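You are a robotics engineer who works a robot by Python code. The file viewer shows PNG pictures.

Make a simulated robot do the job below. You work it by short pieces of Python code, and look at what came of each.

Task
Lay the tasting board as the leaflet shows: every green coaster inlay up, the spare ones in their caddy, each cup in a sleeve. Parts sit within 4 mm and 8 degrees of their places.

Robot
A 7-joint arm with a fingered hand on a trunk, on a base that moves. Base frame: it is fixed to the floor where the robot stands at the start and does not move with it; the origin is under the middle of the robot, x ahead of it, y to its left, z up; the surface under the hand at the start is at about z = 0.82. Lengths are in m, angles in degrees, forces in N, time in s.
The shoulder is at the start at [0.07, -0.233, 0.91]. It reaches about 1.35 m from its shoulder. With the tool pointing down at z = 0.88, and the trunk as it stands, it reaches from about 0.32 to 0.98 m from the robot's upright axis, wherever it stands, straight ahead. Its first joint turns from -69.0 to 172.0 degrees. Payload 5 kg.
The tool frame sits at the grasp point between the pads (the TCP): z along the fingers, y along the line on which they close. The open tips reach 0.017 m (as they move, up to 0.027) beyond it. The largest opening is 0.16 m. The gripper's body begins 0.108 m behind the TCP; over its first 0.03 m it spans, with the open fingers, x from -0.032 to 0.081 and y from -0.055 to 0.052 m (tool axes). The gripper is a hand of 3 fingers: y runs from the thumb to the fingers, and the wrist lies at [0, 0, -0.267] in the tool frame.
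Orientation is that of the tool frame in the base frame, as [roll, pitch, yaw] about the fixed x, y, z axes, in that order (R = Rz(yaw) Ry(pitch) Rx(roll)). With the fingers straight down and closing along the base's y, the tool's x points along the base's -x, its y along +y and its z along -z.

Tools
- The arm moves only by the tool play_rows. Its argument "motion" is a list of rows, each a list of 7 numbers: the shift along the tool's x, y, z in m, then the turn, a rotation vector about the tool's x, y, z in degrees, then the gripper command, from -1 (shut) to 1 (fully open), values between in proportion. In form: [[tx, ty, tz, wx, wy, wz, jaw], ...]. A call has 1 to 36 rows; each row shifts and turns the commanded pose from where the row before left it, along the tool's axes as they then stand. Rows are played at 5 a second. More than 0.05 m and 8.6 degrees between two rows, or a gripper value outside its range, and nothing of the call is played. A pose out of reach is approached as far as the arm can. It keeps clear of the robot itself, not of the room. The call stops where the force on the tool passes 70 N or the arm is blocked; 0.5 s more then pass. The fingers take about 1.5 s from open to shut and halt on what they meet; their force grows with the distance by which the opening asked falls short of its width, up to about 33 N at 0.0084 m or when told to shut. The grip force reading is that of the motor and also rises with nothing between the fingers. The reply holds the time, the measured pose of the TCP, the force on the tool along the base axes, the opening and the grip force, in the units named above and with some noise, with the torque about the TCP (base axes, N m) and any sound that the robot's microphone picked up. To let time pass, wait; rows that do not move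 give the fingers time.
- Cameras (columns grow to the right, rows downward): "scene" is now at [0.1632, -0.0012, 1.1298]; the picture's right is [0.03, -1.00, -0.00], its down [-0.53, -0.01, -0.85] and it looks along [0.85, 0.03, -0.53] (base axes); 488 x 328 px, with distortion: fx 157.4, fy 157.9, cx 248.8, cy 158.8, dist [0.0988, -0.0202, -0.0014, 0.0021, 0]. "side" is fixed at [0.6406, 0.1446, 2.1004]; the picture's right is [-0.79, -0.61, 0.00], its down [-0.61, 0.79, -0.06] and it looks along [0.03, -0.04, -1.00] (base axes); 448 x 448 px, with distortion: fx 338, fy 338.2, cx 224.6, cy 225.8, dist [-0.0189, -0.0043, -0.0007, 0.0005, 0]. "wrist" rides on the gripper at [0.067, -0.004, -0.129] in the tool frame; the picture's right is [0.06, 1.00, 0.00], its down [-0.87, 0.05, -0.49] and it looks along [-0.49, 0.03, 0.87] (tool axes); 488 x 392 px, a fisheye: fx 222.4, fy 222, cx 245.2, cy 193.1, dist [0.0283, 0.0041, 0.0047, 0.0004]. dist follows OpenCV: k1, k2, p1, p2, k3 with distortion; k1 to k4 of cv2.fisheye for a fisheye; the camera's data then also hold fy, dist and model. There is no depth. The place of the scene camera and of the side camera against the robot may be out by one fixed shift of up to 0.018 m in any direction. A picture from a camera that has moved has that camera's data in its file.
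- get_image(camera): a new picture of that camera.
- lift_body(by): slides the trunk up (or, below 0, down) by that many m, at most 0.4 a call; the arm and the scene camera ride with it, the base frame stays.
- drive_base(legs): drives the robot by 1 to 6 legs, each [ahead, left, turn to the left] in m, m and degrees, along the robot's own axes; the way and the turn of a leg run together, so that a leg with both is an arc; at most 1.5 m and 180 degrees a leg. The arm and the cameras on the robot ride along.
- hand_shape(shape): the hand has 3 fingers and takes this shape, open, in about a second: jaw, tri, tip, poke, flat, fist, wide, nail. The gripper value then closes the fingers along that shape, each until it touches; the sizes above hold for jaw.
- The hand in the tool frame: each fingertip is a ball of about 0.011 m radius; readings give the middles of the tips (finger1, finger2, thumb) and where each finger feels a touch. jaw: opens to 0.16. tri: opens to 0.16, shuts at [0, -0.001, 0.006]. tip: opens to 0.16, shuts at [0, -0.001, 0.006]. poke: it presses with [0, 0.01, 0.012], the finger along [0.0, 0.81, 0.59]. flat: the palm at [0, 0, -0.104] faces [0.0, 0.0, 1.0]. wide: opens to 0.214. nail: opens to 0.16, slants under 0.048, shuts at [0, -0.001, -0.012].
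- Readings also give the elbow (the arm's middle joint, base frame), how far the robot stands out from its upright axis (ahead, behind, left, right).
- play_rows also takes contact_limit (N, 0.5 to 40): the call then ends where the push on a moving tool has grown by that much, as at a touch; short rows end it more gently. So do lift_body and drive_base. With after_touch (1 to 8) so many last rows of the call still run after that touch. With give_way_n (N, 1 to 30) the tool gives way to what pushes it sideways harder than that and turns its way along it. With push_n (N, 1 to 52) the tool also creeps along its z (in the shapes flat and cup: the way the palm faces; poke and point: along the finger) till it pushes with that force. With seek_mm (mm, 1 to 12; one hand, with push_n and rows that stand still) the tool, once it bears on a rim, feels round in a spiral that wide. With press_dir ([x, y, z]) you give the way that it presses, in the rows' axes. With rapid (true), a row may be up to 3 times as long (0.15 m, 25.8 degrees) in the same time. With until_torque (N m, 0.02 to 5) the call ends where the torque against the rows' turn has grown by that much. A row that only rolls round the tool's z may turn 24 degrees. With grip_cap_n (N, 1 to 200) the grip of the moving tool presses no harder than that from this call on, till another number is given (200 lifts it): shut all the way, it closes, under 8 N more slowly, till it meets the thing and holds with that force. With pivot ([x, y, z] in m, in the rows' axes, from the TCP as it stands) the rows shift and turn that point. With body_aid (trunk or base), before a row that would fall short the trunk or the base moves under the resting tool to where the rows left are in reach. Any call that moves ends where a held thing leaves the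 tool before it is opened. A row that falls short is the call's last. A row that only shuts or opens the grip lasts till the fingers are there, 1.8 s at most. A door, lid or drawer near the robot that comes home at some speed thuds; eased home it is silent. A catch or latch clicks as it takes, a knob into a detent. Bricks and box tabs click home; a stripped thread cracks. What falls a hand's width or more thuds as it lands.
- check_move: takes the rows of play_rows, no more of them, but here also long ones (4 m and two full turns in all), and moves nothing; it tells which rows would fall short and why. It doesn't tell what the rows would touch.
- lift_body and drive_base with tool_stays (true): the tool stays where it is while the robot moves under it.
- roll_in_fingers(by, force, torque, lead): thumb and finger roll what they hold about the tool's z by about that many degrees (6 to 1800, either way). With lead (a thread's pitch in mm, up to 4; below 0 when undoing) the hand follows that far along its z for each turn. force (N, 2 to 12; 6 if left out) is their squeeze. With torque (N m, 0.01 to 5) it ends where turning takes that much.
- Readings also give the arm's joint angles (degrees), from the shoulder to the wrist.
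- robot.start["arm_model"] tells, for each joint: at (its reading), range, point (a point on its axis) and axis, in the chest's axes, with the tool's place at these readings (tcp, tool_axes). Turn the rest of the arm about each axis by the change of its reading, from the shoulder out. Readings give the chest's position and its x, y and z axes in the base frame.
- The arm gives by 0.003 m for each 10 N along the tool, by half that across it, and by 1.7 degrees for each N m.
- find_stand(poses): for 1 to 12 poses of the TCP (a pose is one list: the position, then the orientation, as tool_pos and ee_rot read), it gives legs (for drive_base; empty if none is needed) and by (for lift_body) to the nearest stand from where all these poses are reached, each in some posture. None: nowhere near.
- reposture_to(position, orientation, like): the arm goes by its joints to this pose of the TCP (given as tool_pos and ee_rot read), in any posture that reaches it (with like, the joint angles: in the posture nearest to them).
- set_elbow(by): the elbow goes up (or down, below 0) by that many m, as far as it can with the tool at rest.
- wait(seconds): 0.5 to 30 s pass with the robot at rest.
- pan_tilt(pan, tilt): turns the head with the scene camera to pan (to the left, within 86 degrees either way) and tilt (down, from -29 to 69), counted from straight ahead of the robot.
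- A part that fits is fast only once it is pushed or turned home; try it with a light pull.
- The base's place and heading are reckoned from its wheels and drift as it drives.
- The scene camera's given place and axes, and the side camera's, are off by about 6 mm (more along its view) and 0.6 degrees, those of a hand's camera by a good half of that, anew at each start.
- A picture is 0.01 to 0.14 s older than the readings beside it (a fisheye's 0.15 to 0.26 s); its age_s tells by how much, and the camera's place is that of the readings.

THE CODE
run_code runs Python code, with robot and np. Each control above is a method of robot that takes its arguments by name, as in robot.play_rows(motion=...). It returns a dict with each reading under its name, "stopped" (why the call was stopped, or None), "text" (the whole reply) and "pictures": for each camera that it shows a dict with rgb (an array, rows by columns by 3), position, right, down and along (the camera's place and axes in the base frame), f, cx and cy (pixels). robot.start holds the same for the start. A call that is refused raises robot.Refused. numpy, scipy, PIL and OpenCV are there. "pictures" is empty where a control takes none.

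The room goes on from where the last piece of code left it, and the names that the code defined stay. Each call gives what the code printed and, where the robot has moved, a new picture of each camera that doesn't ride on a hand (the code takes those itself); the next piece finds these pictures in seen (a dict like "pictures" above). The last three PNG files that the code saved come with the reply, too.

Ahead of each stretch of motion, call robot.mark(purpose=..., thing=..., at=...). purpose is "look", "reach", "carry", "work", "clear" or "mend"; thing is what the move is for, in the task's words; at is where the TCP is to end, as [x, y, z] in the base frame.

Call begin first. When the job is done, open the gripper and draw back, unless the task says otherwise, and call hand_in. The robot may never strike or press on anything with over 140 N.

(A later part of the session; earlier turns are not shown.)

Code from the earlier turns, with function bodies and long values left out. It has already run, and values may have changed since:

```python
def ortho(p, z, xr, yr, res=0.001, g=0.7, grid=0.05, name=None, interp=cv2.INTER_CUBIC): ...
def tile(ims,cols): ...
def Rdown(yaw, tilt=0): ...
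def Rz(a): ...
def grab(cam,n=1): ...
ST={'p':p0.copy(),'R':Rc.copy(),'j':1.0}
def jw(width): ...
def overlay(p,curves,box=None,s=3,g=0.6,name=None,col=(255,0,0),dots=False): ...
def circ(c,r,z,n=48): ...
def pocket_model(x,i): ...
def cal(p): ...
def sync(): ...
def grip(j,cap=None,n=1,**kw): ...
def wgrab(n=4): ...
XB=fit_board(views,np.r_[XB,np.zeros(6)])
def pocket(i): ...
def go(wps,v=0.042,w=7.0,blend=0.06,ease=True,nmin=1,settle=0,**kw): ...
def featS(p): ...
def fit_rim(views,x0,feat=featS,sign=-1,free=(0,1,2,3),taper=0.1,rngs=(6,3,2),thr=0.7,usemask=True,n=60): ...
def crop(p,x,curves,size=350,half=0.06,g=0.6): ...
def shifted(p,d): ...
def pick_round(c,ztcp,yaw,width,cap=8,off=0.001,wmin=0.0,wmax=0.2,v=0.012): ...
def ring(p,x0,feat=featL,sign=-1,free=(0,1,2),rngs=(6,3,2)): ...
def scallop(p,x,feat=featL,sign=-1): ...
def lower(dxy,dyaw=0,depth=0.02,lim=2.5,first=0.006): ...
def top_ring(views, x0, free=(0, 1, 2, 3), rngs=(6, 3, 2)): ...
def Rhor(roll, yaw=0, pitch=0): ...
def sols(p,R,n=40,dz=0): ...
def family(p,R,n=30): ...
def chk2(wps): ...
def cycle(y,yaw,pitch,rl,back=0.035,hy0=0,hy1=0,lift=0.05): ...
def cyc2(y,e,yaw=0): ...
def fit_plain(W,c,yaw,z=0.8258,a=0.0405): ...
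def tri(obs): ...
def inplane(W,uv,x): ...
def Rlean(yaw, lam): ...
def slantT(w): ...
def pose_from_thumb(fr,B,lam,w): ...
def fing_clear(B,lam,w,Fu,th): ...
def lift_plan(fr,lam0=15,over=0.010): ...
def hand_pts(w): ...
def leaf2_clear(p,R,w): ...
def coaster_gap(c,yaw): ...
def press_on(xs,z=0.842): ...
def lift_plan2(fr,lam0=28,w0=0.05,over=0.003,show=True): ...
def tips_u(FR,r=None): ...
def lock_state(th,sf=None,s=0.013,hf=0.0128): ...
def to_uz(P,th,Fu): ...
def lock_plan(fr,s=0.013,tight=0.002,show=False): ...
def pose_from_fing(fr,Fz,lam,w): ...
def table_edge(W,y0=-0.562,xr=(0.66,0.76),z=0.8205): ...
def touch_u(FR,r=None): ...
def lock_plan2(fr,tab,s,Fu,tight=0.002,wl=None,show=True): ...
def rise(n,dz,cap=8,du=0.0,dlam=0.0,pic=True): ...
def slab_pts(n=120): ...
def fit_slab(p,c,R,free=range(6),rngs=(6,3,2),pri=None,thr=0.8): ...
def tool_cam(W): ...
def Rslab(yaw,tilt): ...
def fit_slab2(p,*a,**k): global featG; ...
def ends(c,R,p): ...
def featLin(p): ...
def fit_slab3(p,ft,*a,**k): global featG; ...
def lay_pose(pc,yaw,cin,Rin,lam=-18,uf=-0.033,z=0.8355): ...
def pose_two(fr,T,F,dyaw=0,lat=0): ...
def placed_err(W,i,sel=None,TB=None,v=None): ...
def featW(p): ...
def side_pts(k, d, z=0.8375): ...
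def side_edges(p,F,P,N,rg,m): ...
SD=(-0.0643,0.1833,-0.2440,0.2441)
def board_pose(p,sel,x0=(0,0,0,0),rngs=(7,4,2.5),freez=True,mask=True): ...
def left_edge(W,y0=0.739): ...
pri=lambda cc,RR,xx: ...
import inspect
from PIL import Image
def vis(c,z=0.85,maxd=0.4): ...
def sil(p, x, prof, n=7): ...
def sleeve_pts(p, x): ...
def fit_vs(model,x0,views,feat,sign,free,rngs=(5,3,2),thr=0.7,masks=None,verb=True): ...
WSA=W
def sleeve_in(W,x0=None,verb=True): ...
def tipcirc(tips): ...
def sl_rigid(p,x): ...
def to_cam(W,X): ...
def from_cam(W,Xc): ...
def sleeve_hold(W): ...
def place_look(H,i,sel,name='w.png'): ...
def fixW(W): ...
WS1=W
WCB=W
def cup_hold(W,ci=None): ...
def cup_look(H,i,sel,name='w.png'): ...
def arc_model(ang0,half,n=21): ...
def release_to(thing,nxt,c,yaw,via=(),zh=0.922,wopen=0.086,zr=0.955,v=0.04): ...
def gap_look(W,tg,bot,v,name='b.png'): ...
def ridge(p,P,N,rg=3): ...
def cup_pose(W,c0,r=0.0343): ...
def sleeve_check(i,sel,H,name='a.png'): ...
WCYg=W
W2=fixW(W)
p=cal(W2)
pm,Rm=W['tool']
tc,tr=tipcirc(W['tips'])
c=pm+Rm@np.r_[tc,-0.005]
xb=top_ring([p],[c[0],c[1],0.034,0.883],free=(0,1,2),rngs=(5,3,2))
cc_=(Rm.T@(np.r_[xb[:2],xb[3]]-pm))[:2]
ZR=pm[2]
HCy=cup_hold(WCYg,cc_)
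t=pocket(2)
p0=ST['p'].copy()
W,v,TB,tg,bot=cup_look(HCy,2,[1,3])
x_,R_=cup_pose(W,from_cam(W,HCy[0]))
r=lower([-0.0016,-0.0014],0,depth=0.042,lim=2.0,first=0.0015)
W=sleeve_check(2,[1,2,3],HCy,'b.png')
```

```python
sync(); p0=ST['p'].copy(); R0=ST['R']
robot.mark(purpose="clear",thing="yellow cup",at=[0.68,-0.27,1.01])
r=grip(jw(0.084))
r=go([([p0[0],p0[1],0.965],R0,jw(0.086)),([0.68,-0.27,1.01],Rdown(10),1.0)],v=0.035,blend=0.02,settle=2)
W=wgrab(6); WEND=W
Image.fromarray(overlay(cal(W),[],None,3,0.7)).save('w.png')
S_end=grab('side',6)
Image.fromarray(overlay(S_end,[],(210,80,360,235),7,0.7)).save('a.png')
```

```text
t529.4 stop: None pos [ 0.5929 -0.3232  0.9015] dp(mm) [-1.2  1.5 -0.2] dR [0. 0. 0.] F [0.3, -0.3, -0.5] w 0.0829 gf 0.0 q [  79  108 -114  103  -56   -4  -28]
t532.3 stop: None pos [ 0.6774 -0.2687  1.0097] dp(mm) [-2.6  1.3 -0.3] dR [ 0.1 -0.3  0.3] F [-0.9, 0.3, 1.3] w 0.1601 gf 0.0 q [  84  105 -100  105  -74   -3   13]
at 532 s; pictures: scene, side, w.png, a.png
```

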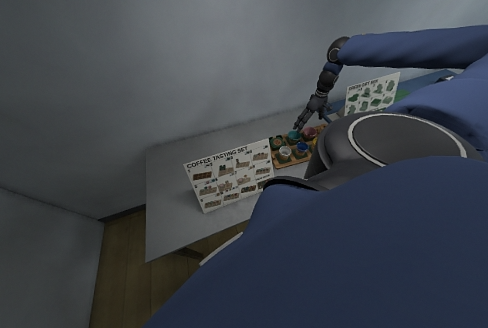

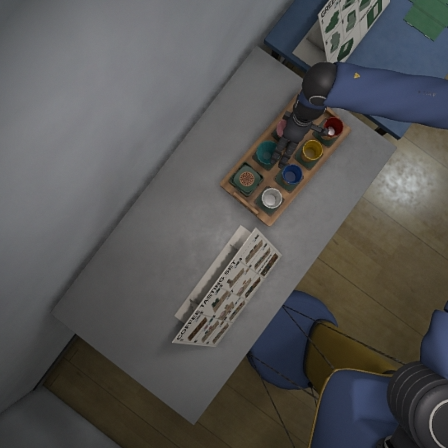

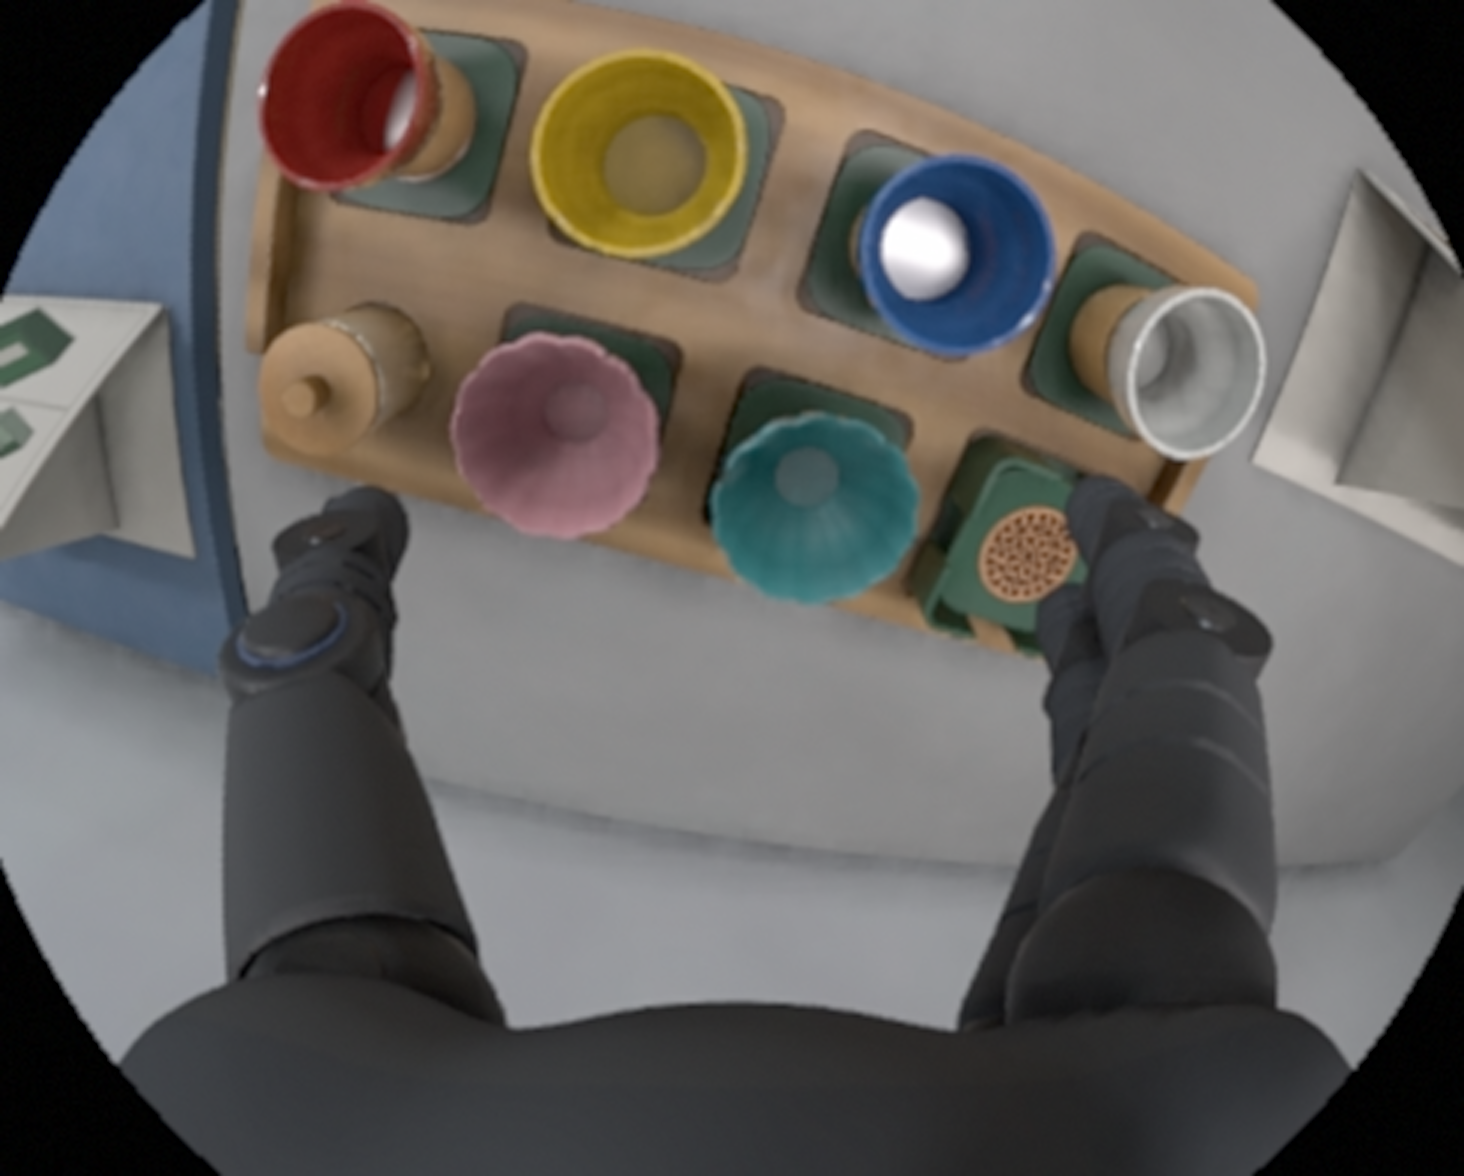

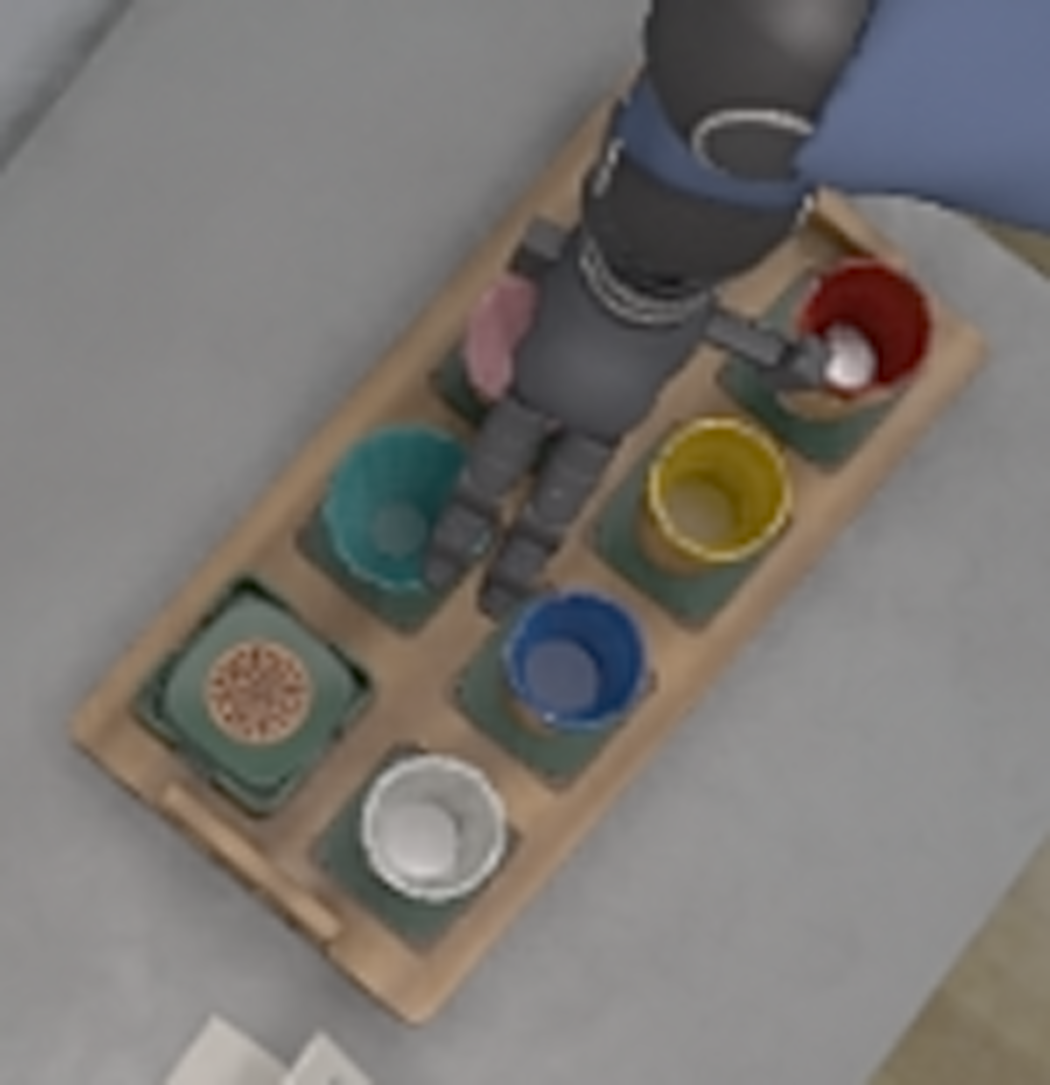

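```python
p=cal(WEND); v,TB=board_pose(p,[0,1,2,3,5,6])
cur=[]
for i,nm in enumerate(['white','blue','yellow','red']):
    t=TB(np.r_[pocket(i),0.9075])
    if nm=='white': x=top_ring([p],[t[0],t[1],0.0343,t[2]],free=(0,1,2),rngs=(4,2))
    else: x=fit_rim([p],[t[0],t[1],0.0352,t[2]],featS,-1,(0,1,2),taper=0.25,rngs=(4,2),usemask=False)
    print(nm,np.round((x[:2]-t[:2])*1e3,1)); cur.append(circ(t,0.0352,t[2])[0])
for i in (5,6):
    t=TB(np.r_[pocket(i),0.889]); x=fit_rim([p],[t[0],t[1],0.043,t[2]],featS,-1,(0,1,2),taper=0.6,rngs=(7,4,2),usemask=False); print(i,np.round((x[:2]-t[:2])*1e3,1)); cur.append(circ(t,x[2],t[2])[0])
t=TB(np.r_[pocket(7),0.892]); cur.append(circ(t,0.029,t[2])[0])
Image.fromarray(overlay(p,cur,(60,0,440,230),4,0.7,dots=True)).save('w.png')
a=overlay(cal(WCB),[],(235,205,350,335),6,0.8)
b=overlay(cal(WSA),[],(15,20,150,170),5,0.7)
Image.fromarray(tile([a[::-1,::-1].copy(),b],2)).save('a.png')
pc=cal(WS1); v1,TB1=board_pose(pc,[0,1]); t=TB1(np.r_[pocket(4),0.857])
Image.fromarray(tile([ortho(pc,z,(t[0]-0.07,t[0]+0.07),(t[1]-0.07,t[1]+0.07),0.00025,0.6,0.02) for z in (0.857+v1[3]/1e3,0.870+v1[3]/1e3)],2)).save('b.png'); print(t)
```

```text
board dx,dy,dyaw,dz [ 0.72 -3.67  0.18  8.08] med 0.18 39 32
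 top ring [ 0.6052 -0.1034  0.0329  0.9156] med 0.12 n 48
white [-0.3 -5.9]
 rim [ 0.5991 -0.2141  0.0336  0.9156] med 0.27 n 60
blue [-0.6 -3.3]
 rim [ 0.5958 -0.3227  0.0336  0.9156] med 0.51 n 60
yellow [2.  1.7]
 rim [ 0.5864 -0.4336  0.0329  0.9156] med 0.19 n 37
red [-1.4  4.2]
 rim [ 0.7106 -0.2292  0.0401  0.8971] med 0.32 n 60
5 [-3.7 -1.2]
 rim [ 0.7041 -0.3351  0.0421  0.8971] med 0.40 n 46
6 [-4.8  6.4]
 board dx,dy,dyaw,dz [-0.16  2.19 -0.3   1.15] med 0.15 4 52
[ 0.721  -0.1033  0.8581]
at 532 s; pictures: w.png, a.png, b.png
```

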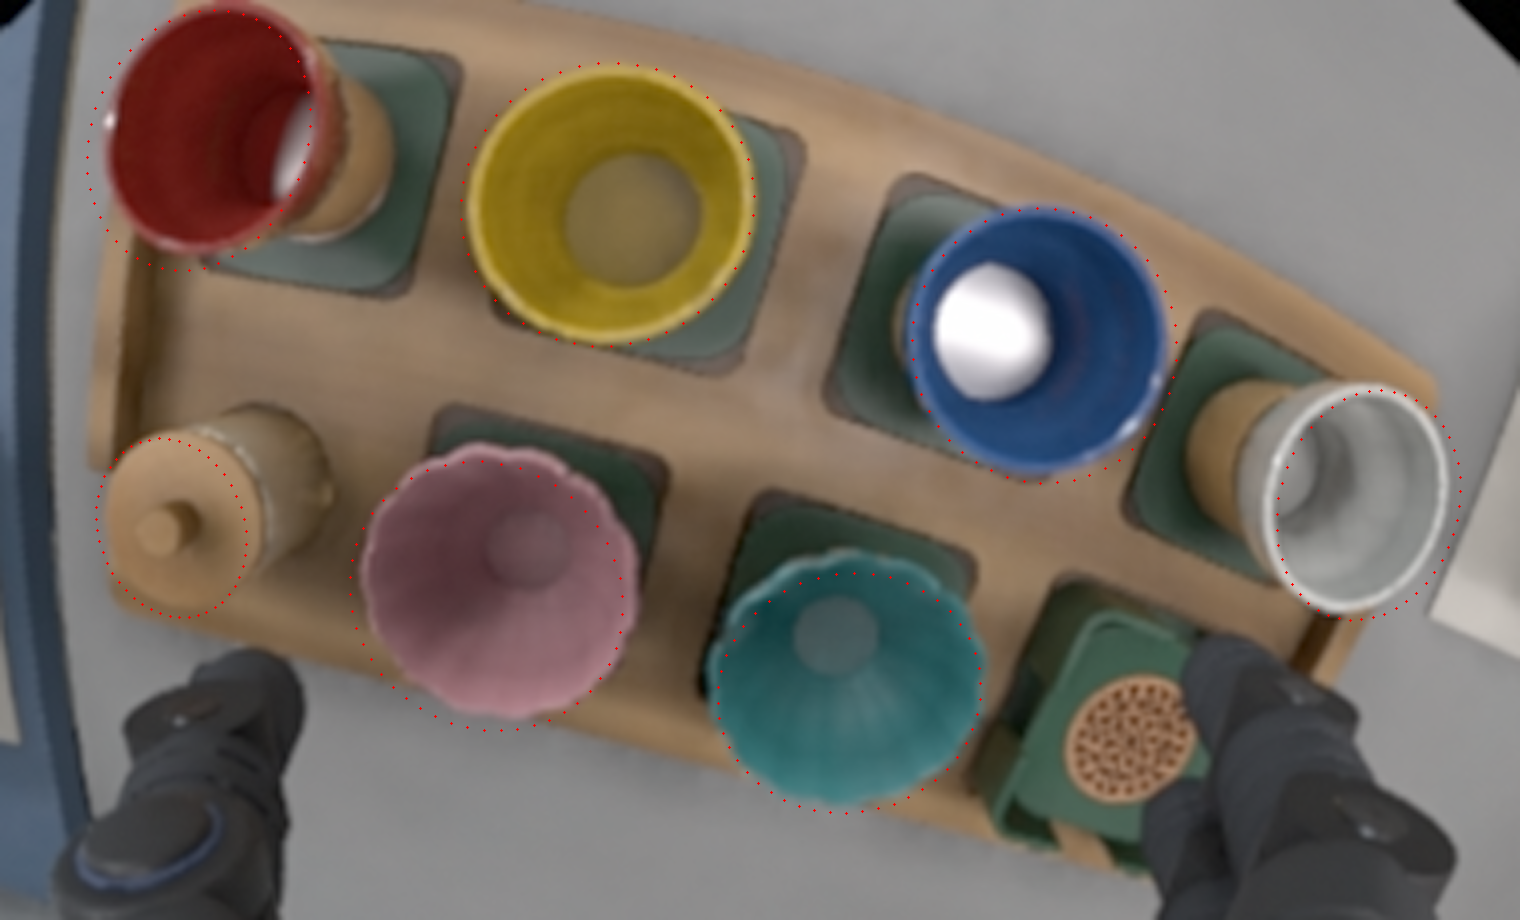

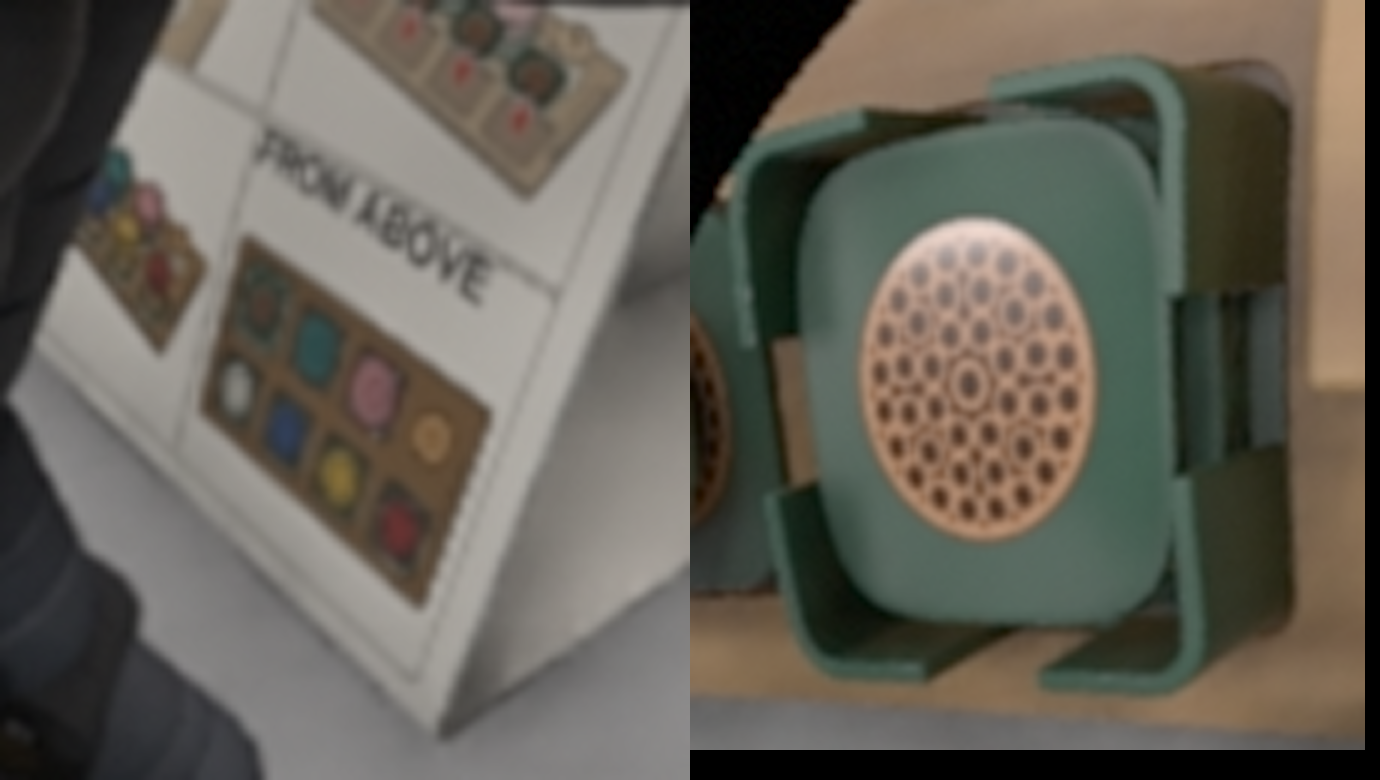

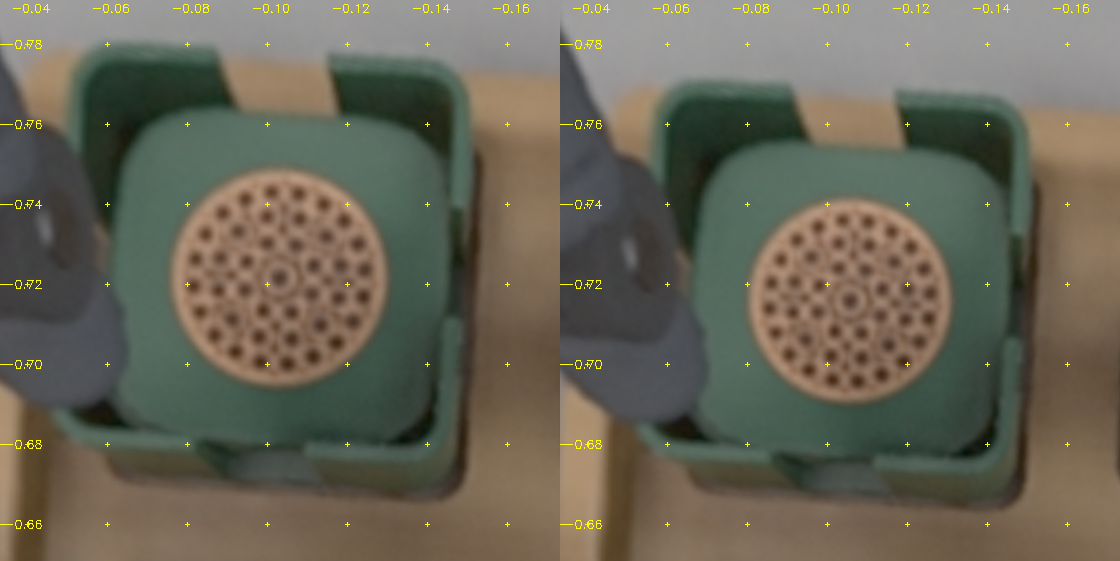

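```python
print(np.round(WEND['tool'][1].T@(WEND['position']-WEND['tool'][0])*1e3,1))
p=cal(fixW(WEND))
for kw in (dict(freez=False,rngs=(3,2,2)),dict(freez=True,rngs=(3,2,2))):
    v,TB=board_pose(p,[0,1,2,3,5,6],**kw)
    Image.fromarray(overlay(p,[TB(pocket_model(XB,i)[0]) for i in range(8)]+[TB(side_pts(k,SD[k])[0]) for k in range(4)],(60,0,440,230),4,0.7,dots=True)).save('a.png' if not kw['freez'] else 'b.png')
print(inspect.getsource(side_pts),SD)
```

```text
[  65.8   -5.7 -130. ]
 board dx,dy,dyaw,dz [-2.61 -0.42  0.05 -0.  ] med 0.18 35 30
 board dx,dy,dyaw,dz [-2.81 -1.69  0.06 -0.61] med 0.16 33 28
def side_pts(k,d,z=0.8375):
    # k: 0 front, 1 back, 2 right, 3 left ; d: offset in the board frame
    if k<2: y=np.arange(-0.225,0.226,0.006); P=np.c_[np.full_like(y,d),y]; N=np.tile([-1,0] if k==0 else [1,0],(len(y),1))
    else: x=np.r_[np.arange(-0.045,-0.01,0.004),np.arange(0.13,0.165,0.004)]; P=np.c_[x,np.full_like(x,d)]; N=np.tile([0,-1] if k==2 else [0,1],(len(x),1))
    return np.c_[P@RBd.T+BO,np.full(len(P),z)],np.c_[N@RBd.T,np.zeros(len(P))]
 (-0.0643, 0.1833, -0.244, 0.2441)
at 532 s; pictures: a.png, b.png
```

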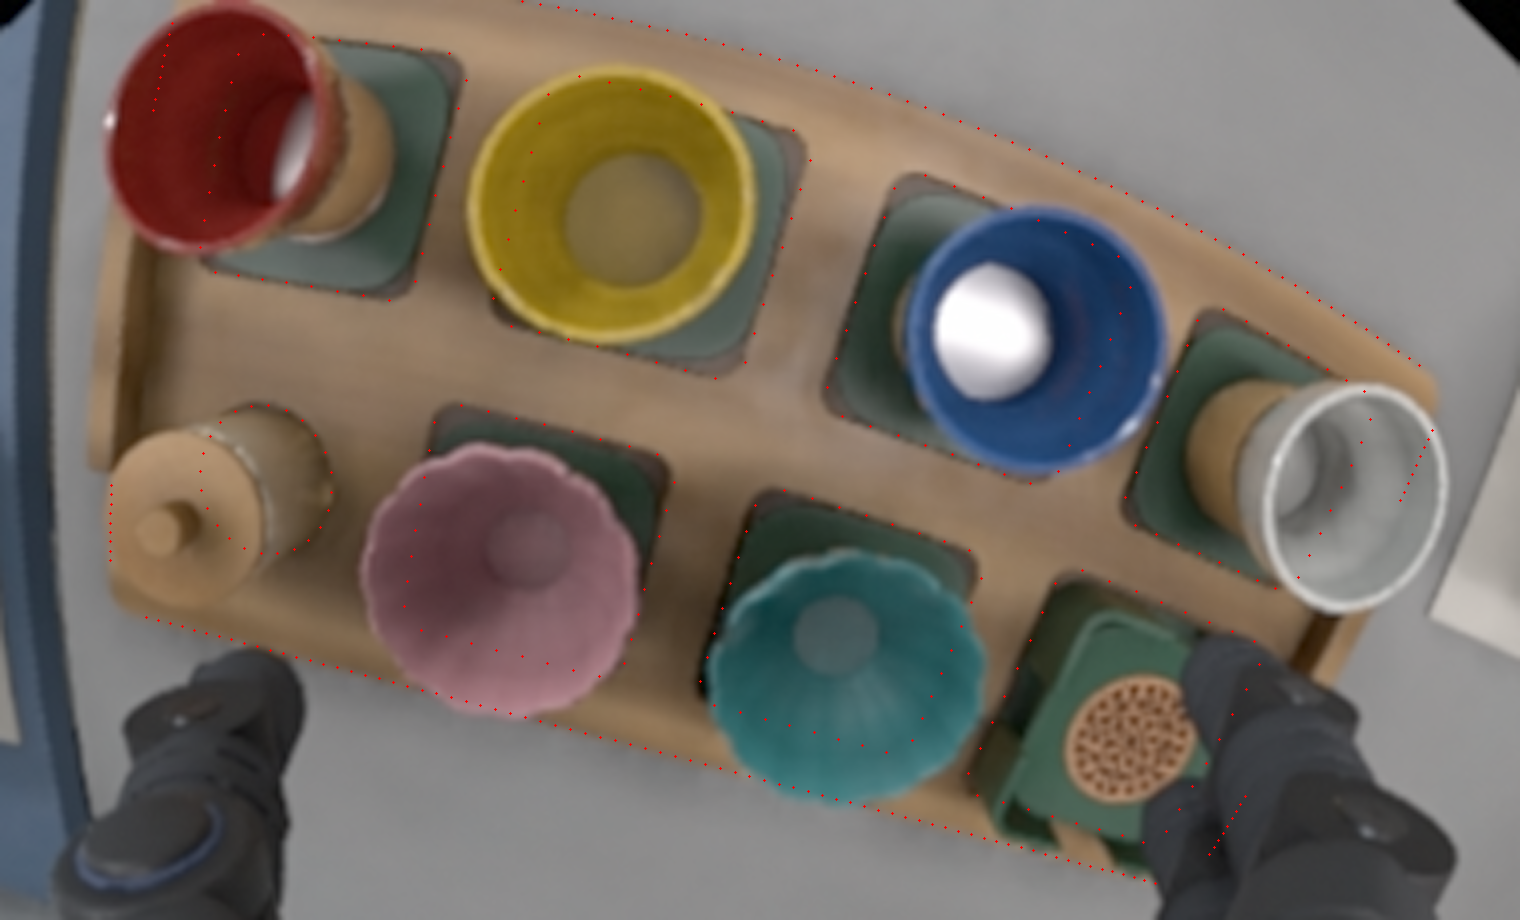

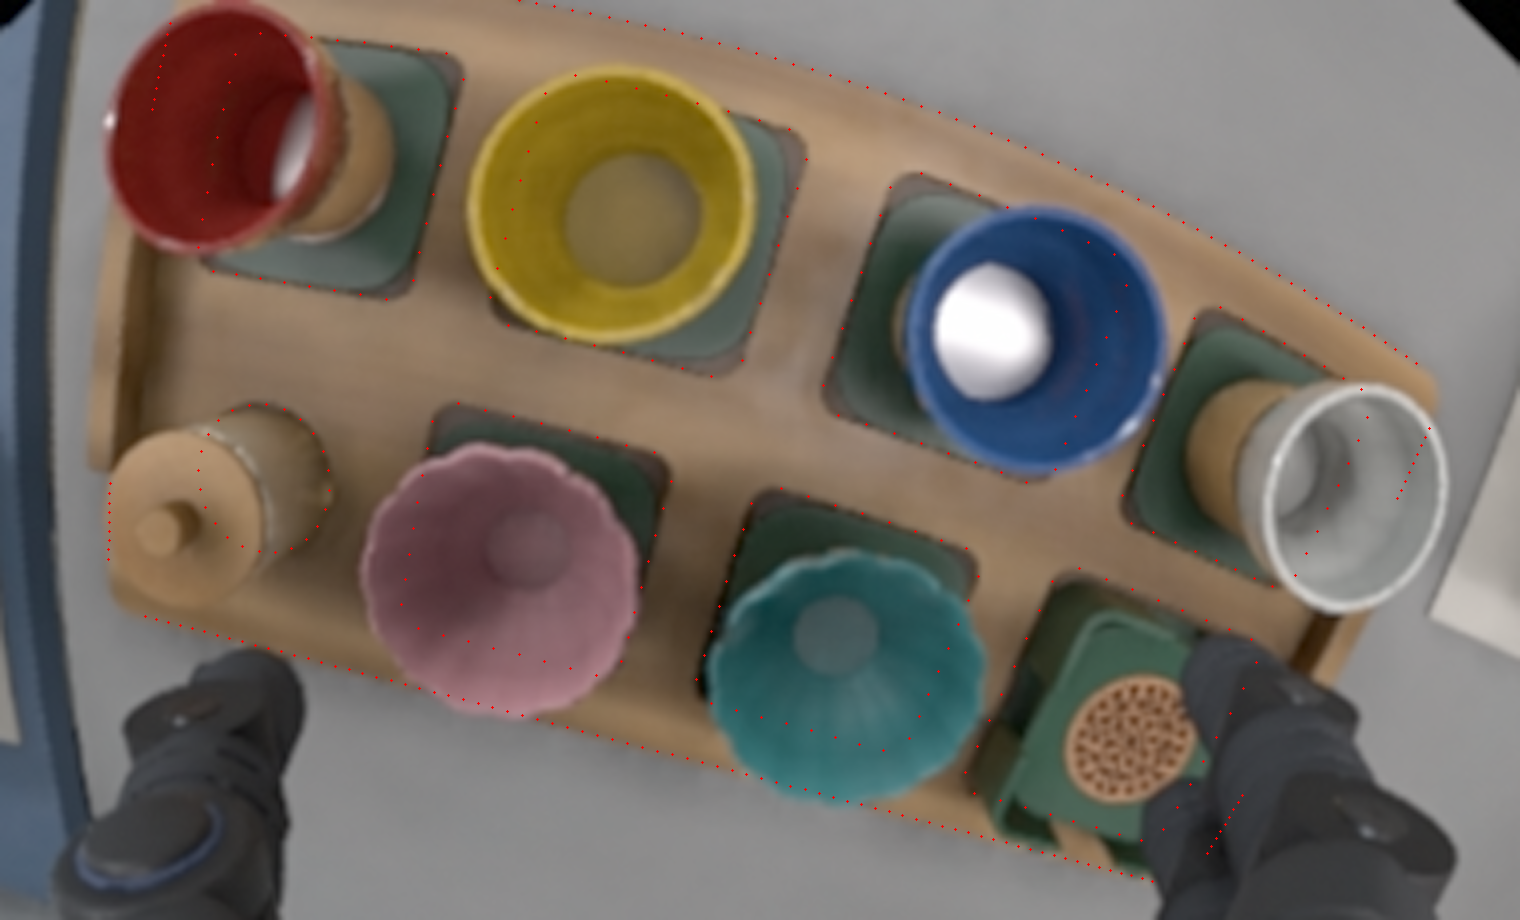

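```python
v=np.array([-2.7,-1.0,0.05,-0.3]); c0=np.array([0.655,-0.27,0]); TB=lambda P:(np.asarray(P)-c0)@Rz(v[2]).T+c0+np.array([v[0],v[1],v[3]])/1e3
cur=[]
for i,nm in enumerate(['white','blue','yellow','red']):
    t=TB(np.r_[pocket(i),0.9072])
    if nm in('white','yellow'): x=top_ring([p],[t[0],t[1],0.0343,t[2]],free=(0,1,2),rngs=(3,2))
    else: x=fit_rim([p],[t[0],t[1],0.0352,t[2]],featS,-1,(0,1,2),taper=0.25,rngs=(3,2),usemask=False)
    print(nm,np.round((x[:2]-t[:2])*1e3,1)); cur.append(circ(t,0.0345,t[2])[0])
for i in (5,6):
    t=TB(np.r_[pocket(i),0.889]); x=fit_rim([p],[t[0],t[1],0.043,t[2]],featS,-1,(0,1,2),taper=0.6,rngs=(4,2),usemask=False); print(i,np.round((x[:2]-t[:2])*1e3,1)); cur.append(circ(t,0.0435,t[2])[0]); cur.append(circ(t,0.014,0.846)[0])
t=TB(np.r_[pocket(7),0.892]); cur.append(circ(t,0.029,t[2])[0])
Image.fromarray(overlay(p,cur,(60,0,440,230),4,0.7,dots=True)).save('w.png')
```

```text
top ring [ 0.6035 -0.0958  0.034   0.9069] med 0.14 n 48
white [ 1. -1.]
 rim [ 0.5971 -0.2105  0.0348  0.9069] med 0.30 n 60
blue [ 0.6 -2.4]
 top ring [ 0.5913 -0.3231  0.0341  0.9069] med 0.21 n 48
yellow [ 1.  -1.6]
 rim [ 0.5817 -0.4349  0.034   0.9069] med 0.46 n 35
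red [-2.3  0.1]
 rim [ 0.7121 -0.226   0.0413  0.8887] med 0.32 n 60
5 [ 1.2 -0.6]
 rim [ 0.7058 -0.3351  0.0433  0.8887] med 0.45 n 46
6 [0.5 3.9]
at 532 s; pictures: w.png
```

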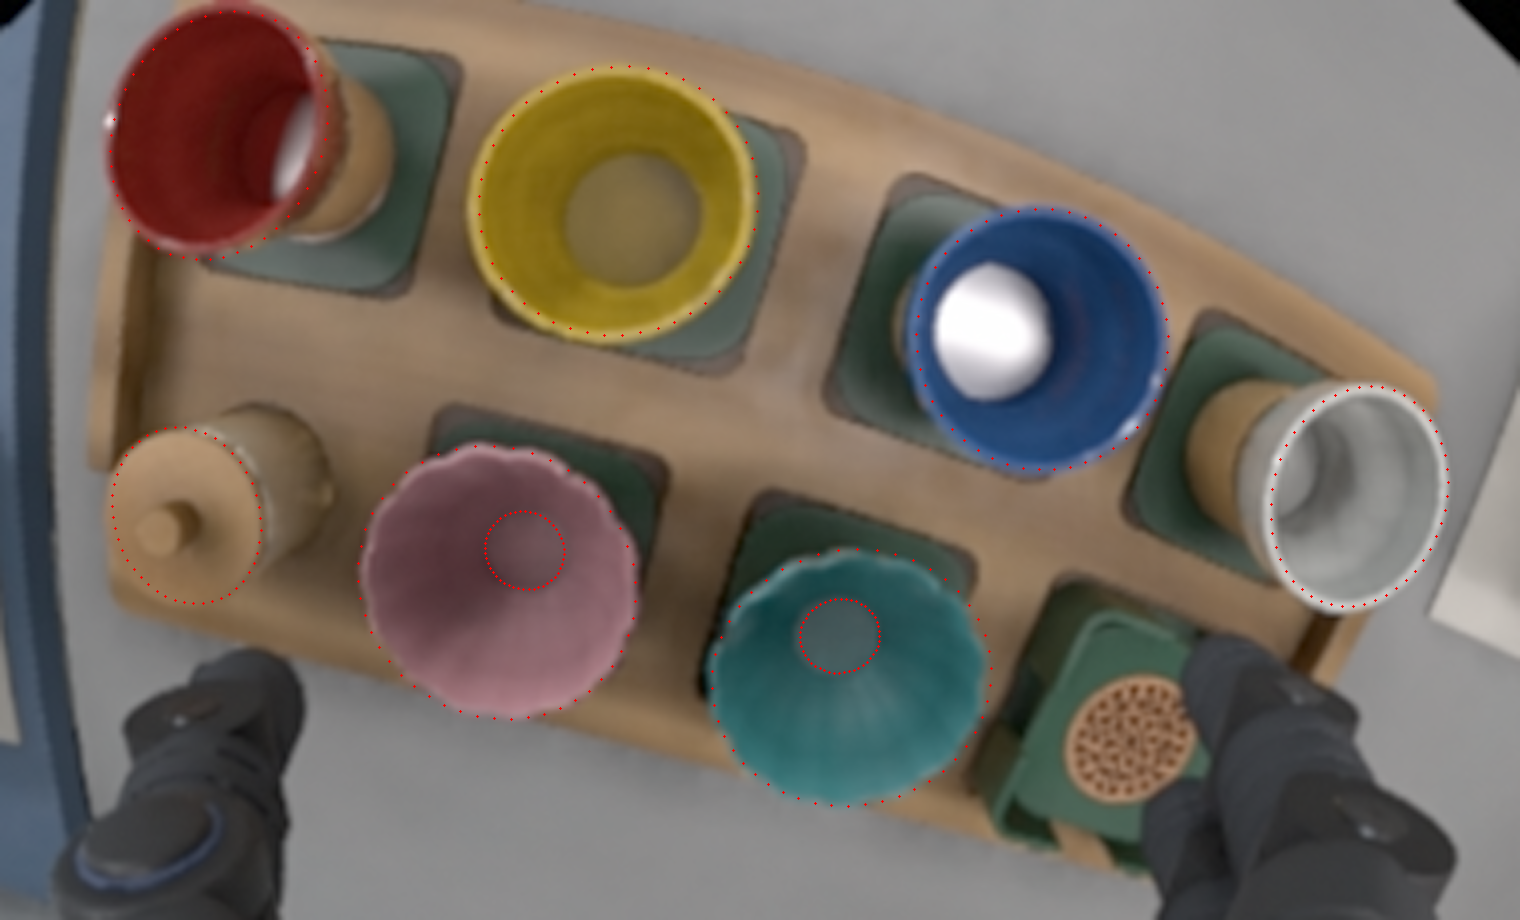

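```python
featP=lambda p:100*(np.log(p['f32'][...,2]+5)-np.log(p['f32'][...,1]+5)+0.3*(np.log(p['f32'][...,0]+5)-np.log(p['f32'][...,1]+5)))
t=TB(np.r_[pocket(6),0.889]); x=fit_rim([p],[t[0],t[1],0.0435,t[2]],featP,-1,(0,1,2),taper=0.6,rngs=(4,2),usemask=False); e=(x[:2]-t[:2])*1e3; print('pink',np.round(e,1))
if np.hypot(*e)<3:
    robot.mark(purpose="clear",thing="tasting board",at=[0.5,-0.26,1.09])
    sync(); r=go([([0.5,-0.26,1.09],Rdown(10),1.0)],v=0.04,settle=2)
    W=wgrab(4); Image.fromarray(overlay(cal(W),[],None,2,0.7)).save('w.png')
    S_end=grab('side',6); Image.fromarray(overlay(S_end,[],(210,80,360,235),6,0.7)).save('a.png')
```

```text
rim [ 0.7041 -0.3377  0.0441  0.8887] med 0.27 n 60
pink [-1.2  1.2]
t535.2 stop: None pos [ 0.5037 -0.2606  1.0908] dp(mm) [ 3.7 -0.6  0.8] dR [ 0.1  0.1 -0.1] F [-0.7, 0.5, 0.1] w 0.1601 gf 0.0 q [ 68 124 -86 126 -70   1  18]
at 535 s; pictures: scene, side, w.png, a.png
```

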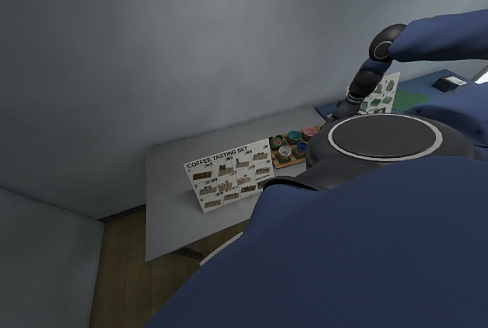

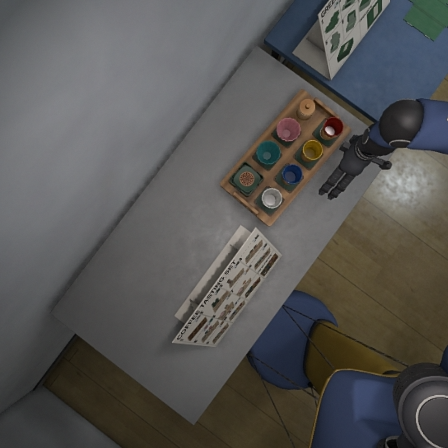

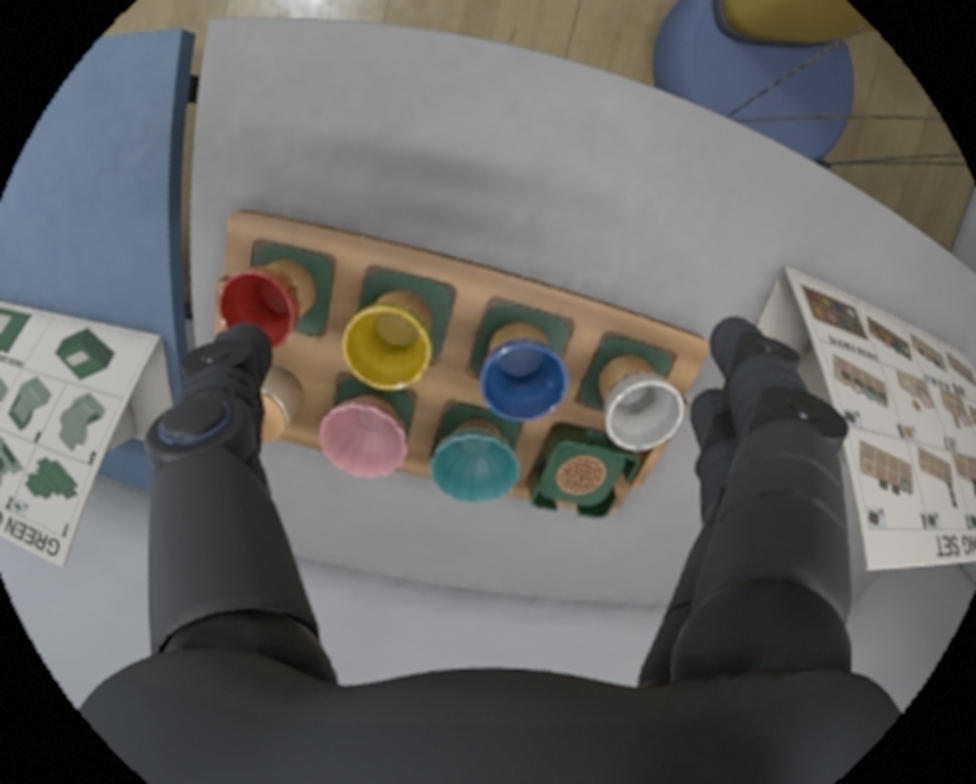

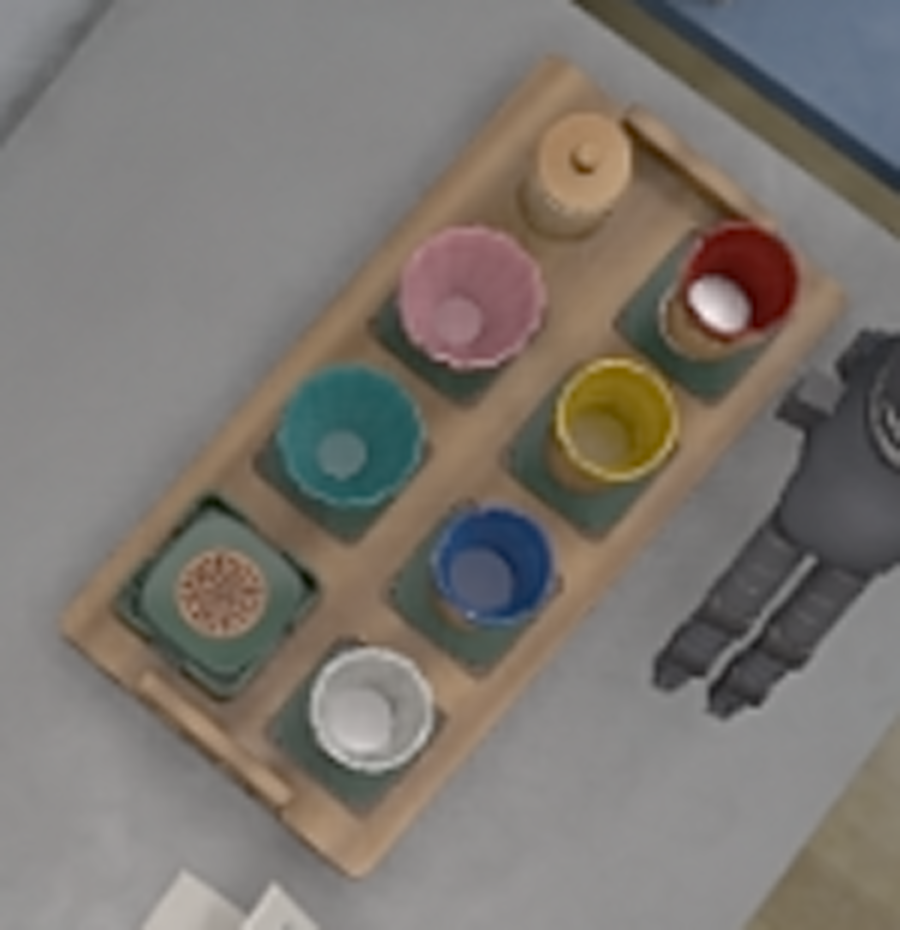

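Request:
hand_in()

```text
Handed in.
```

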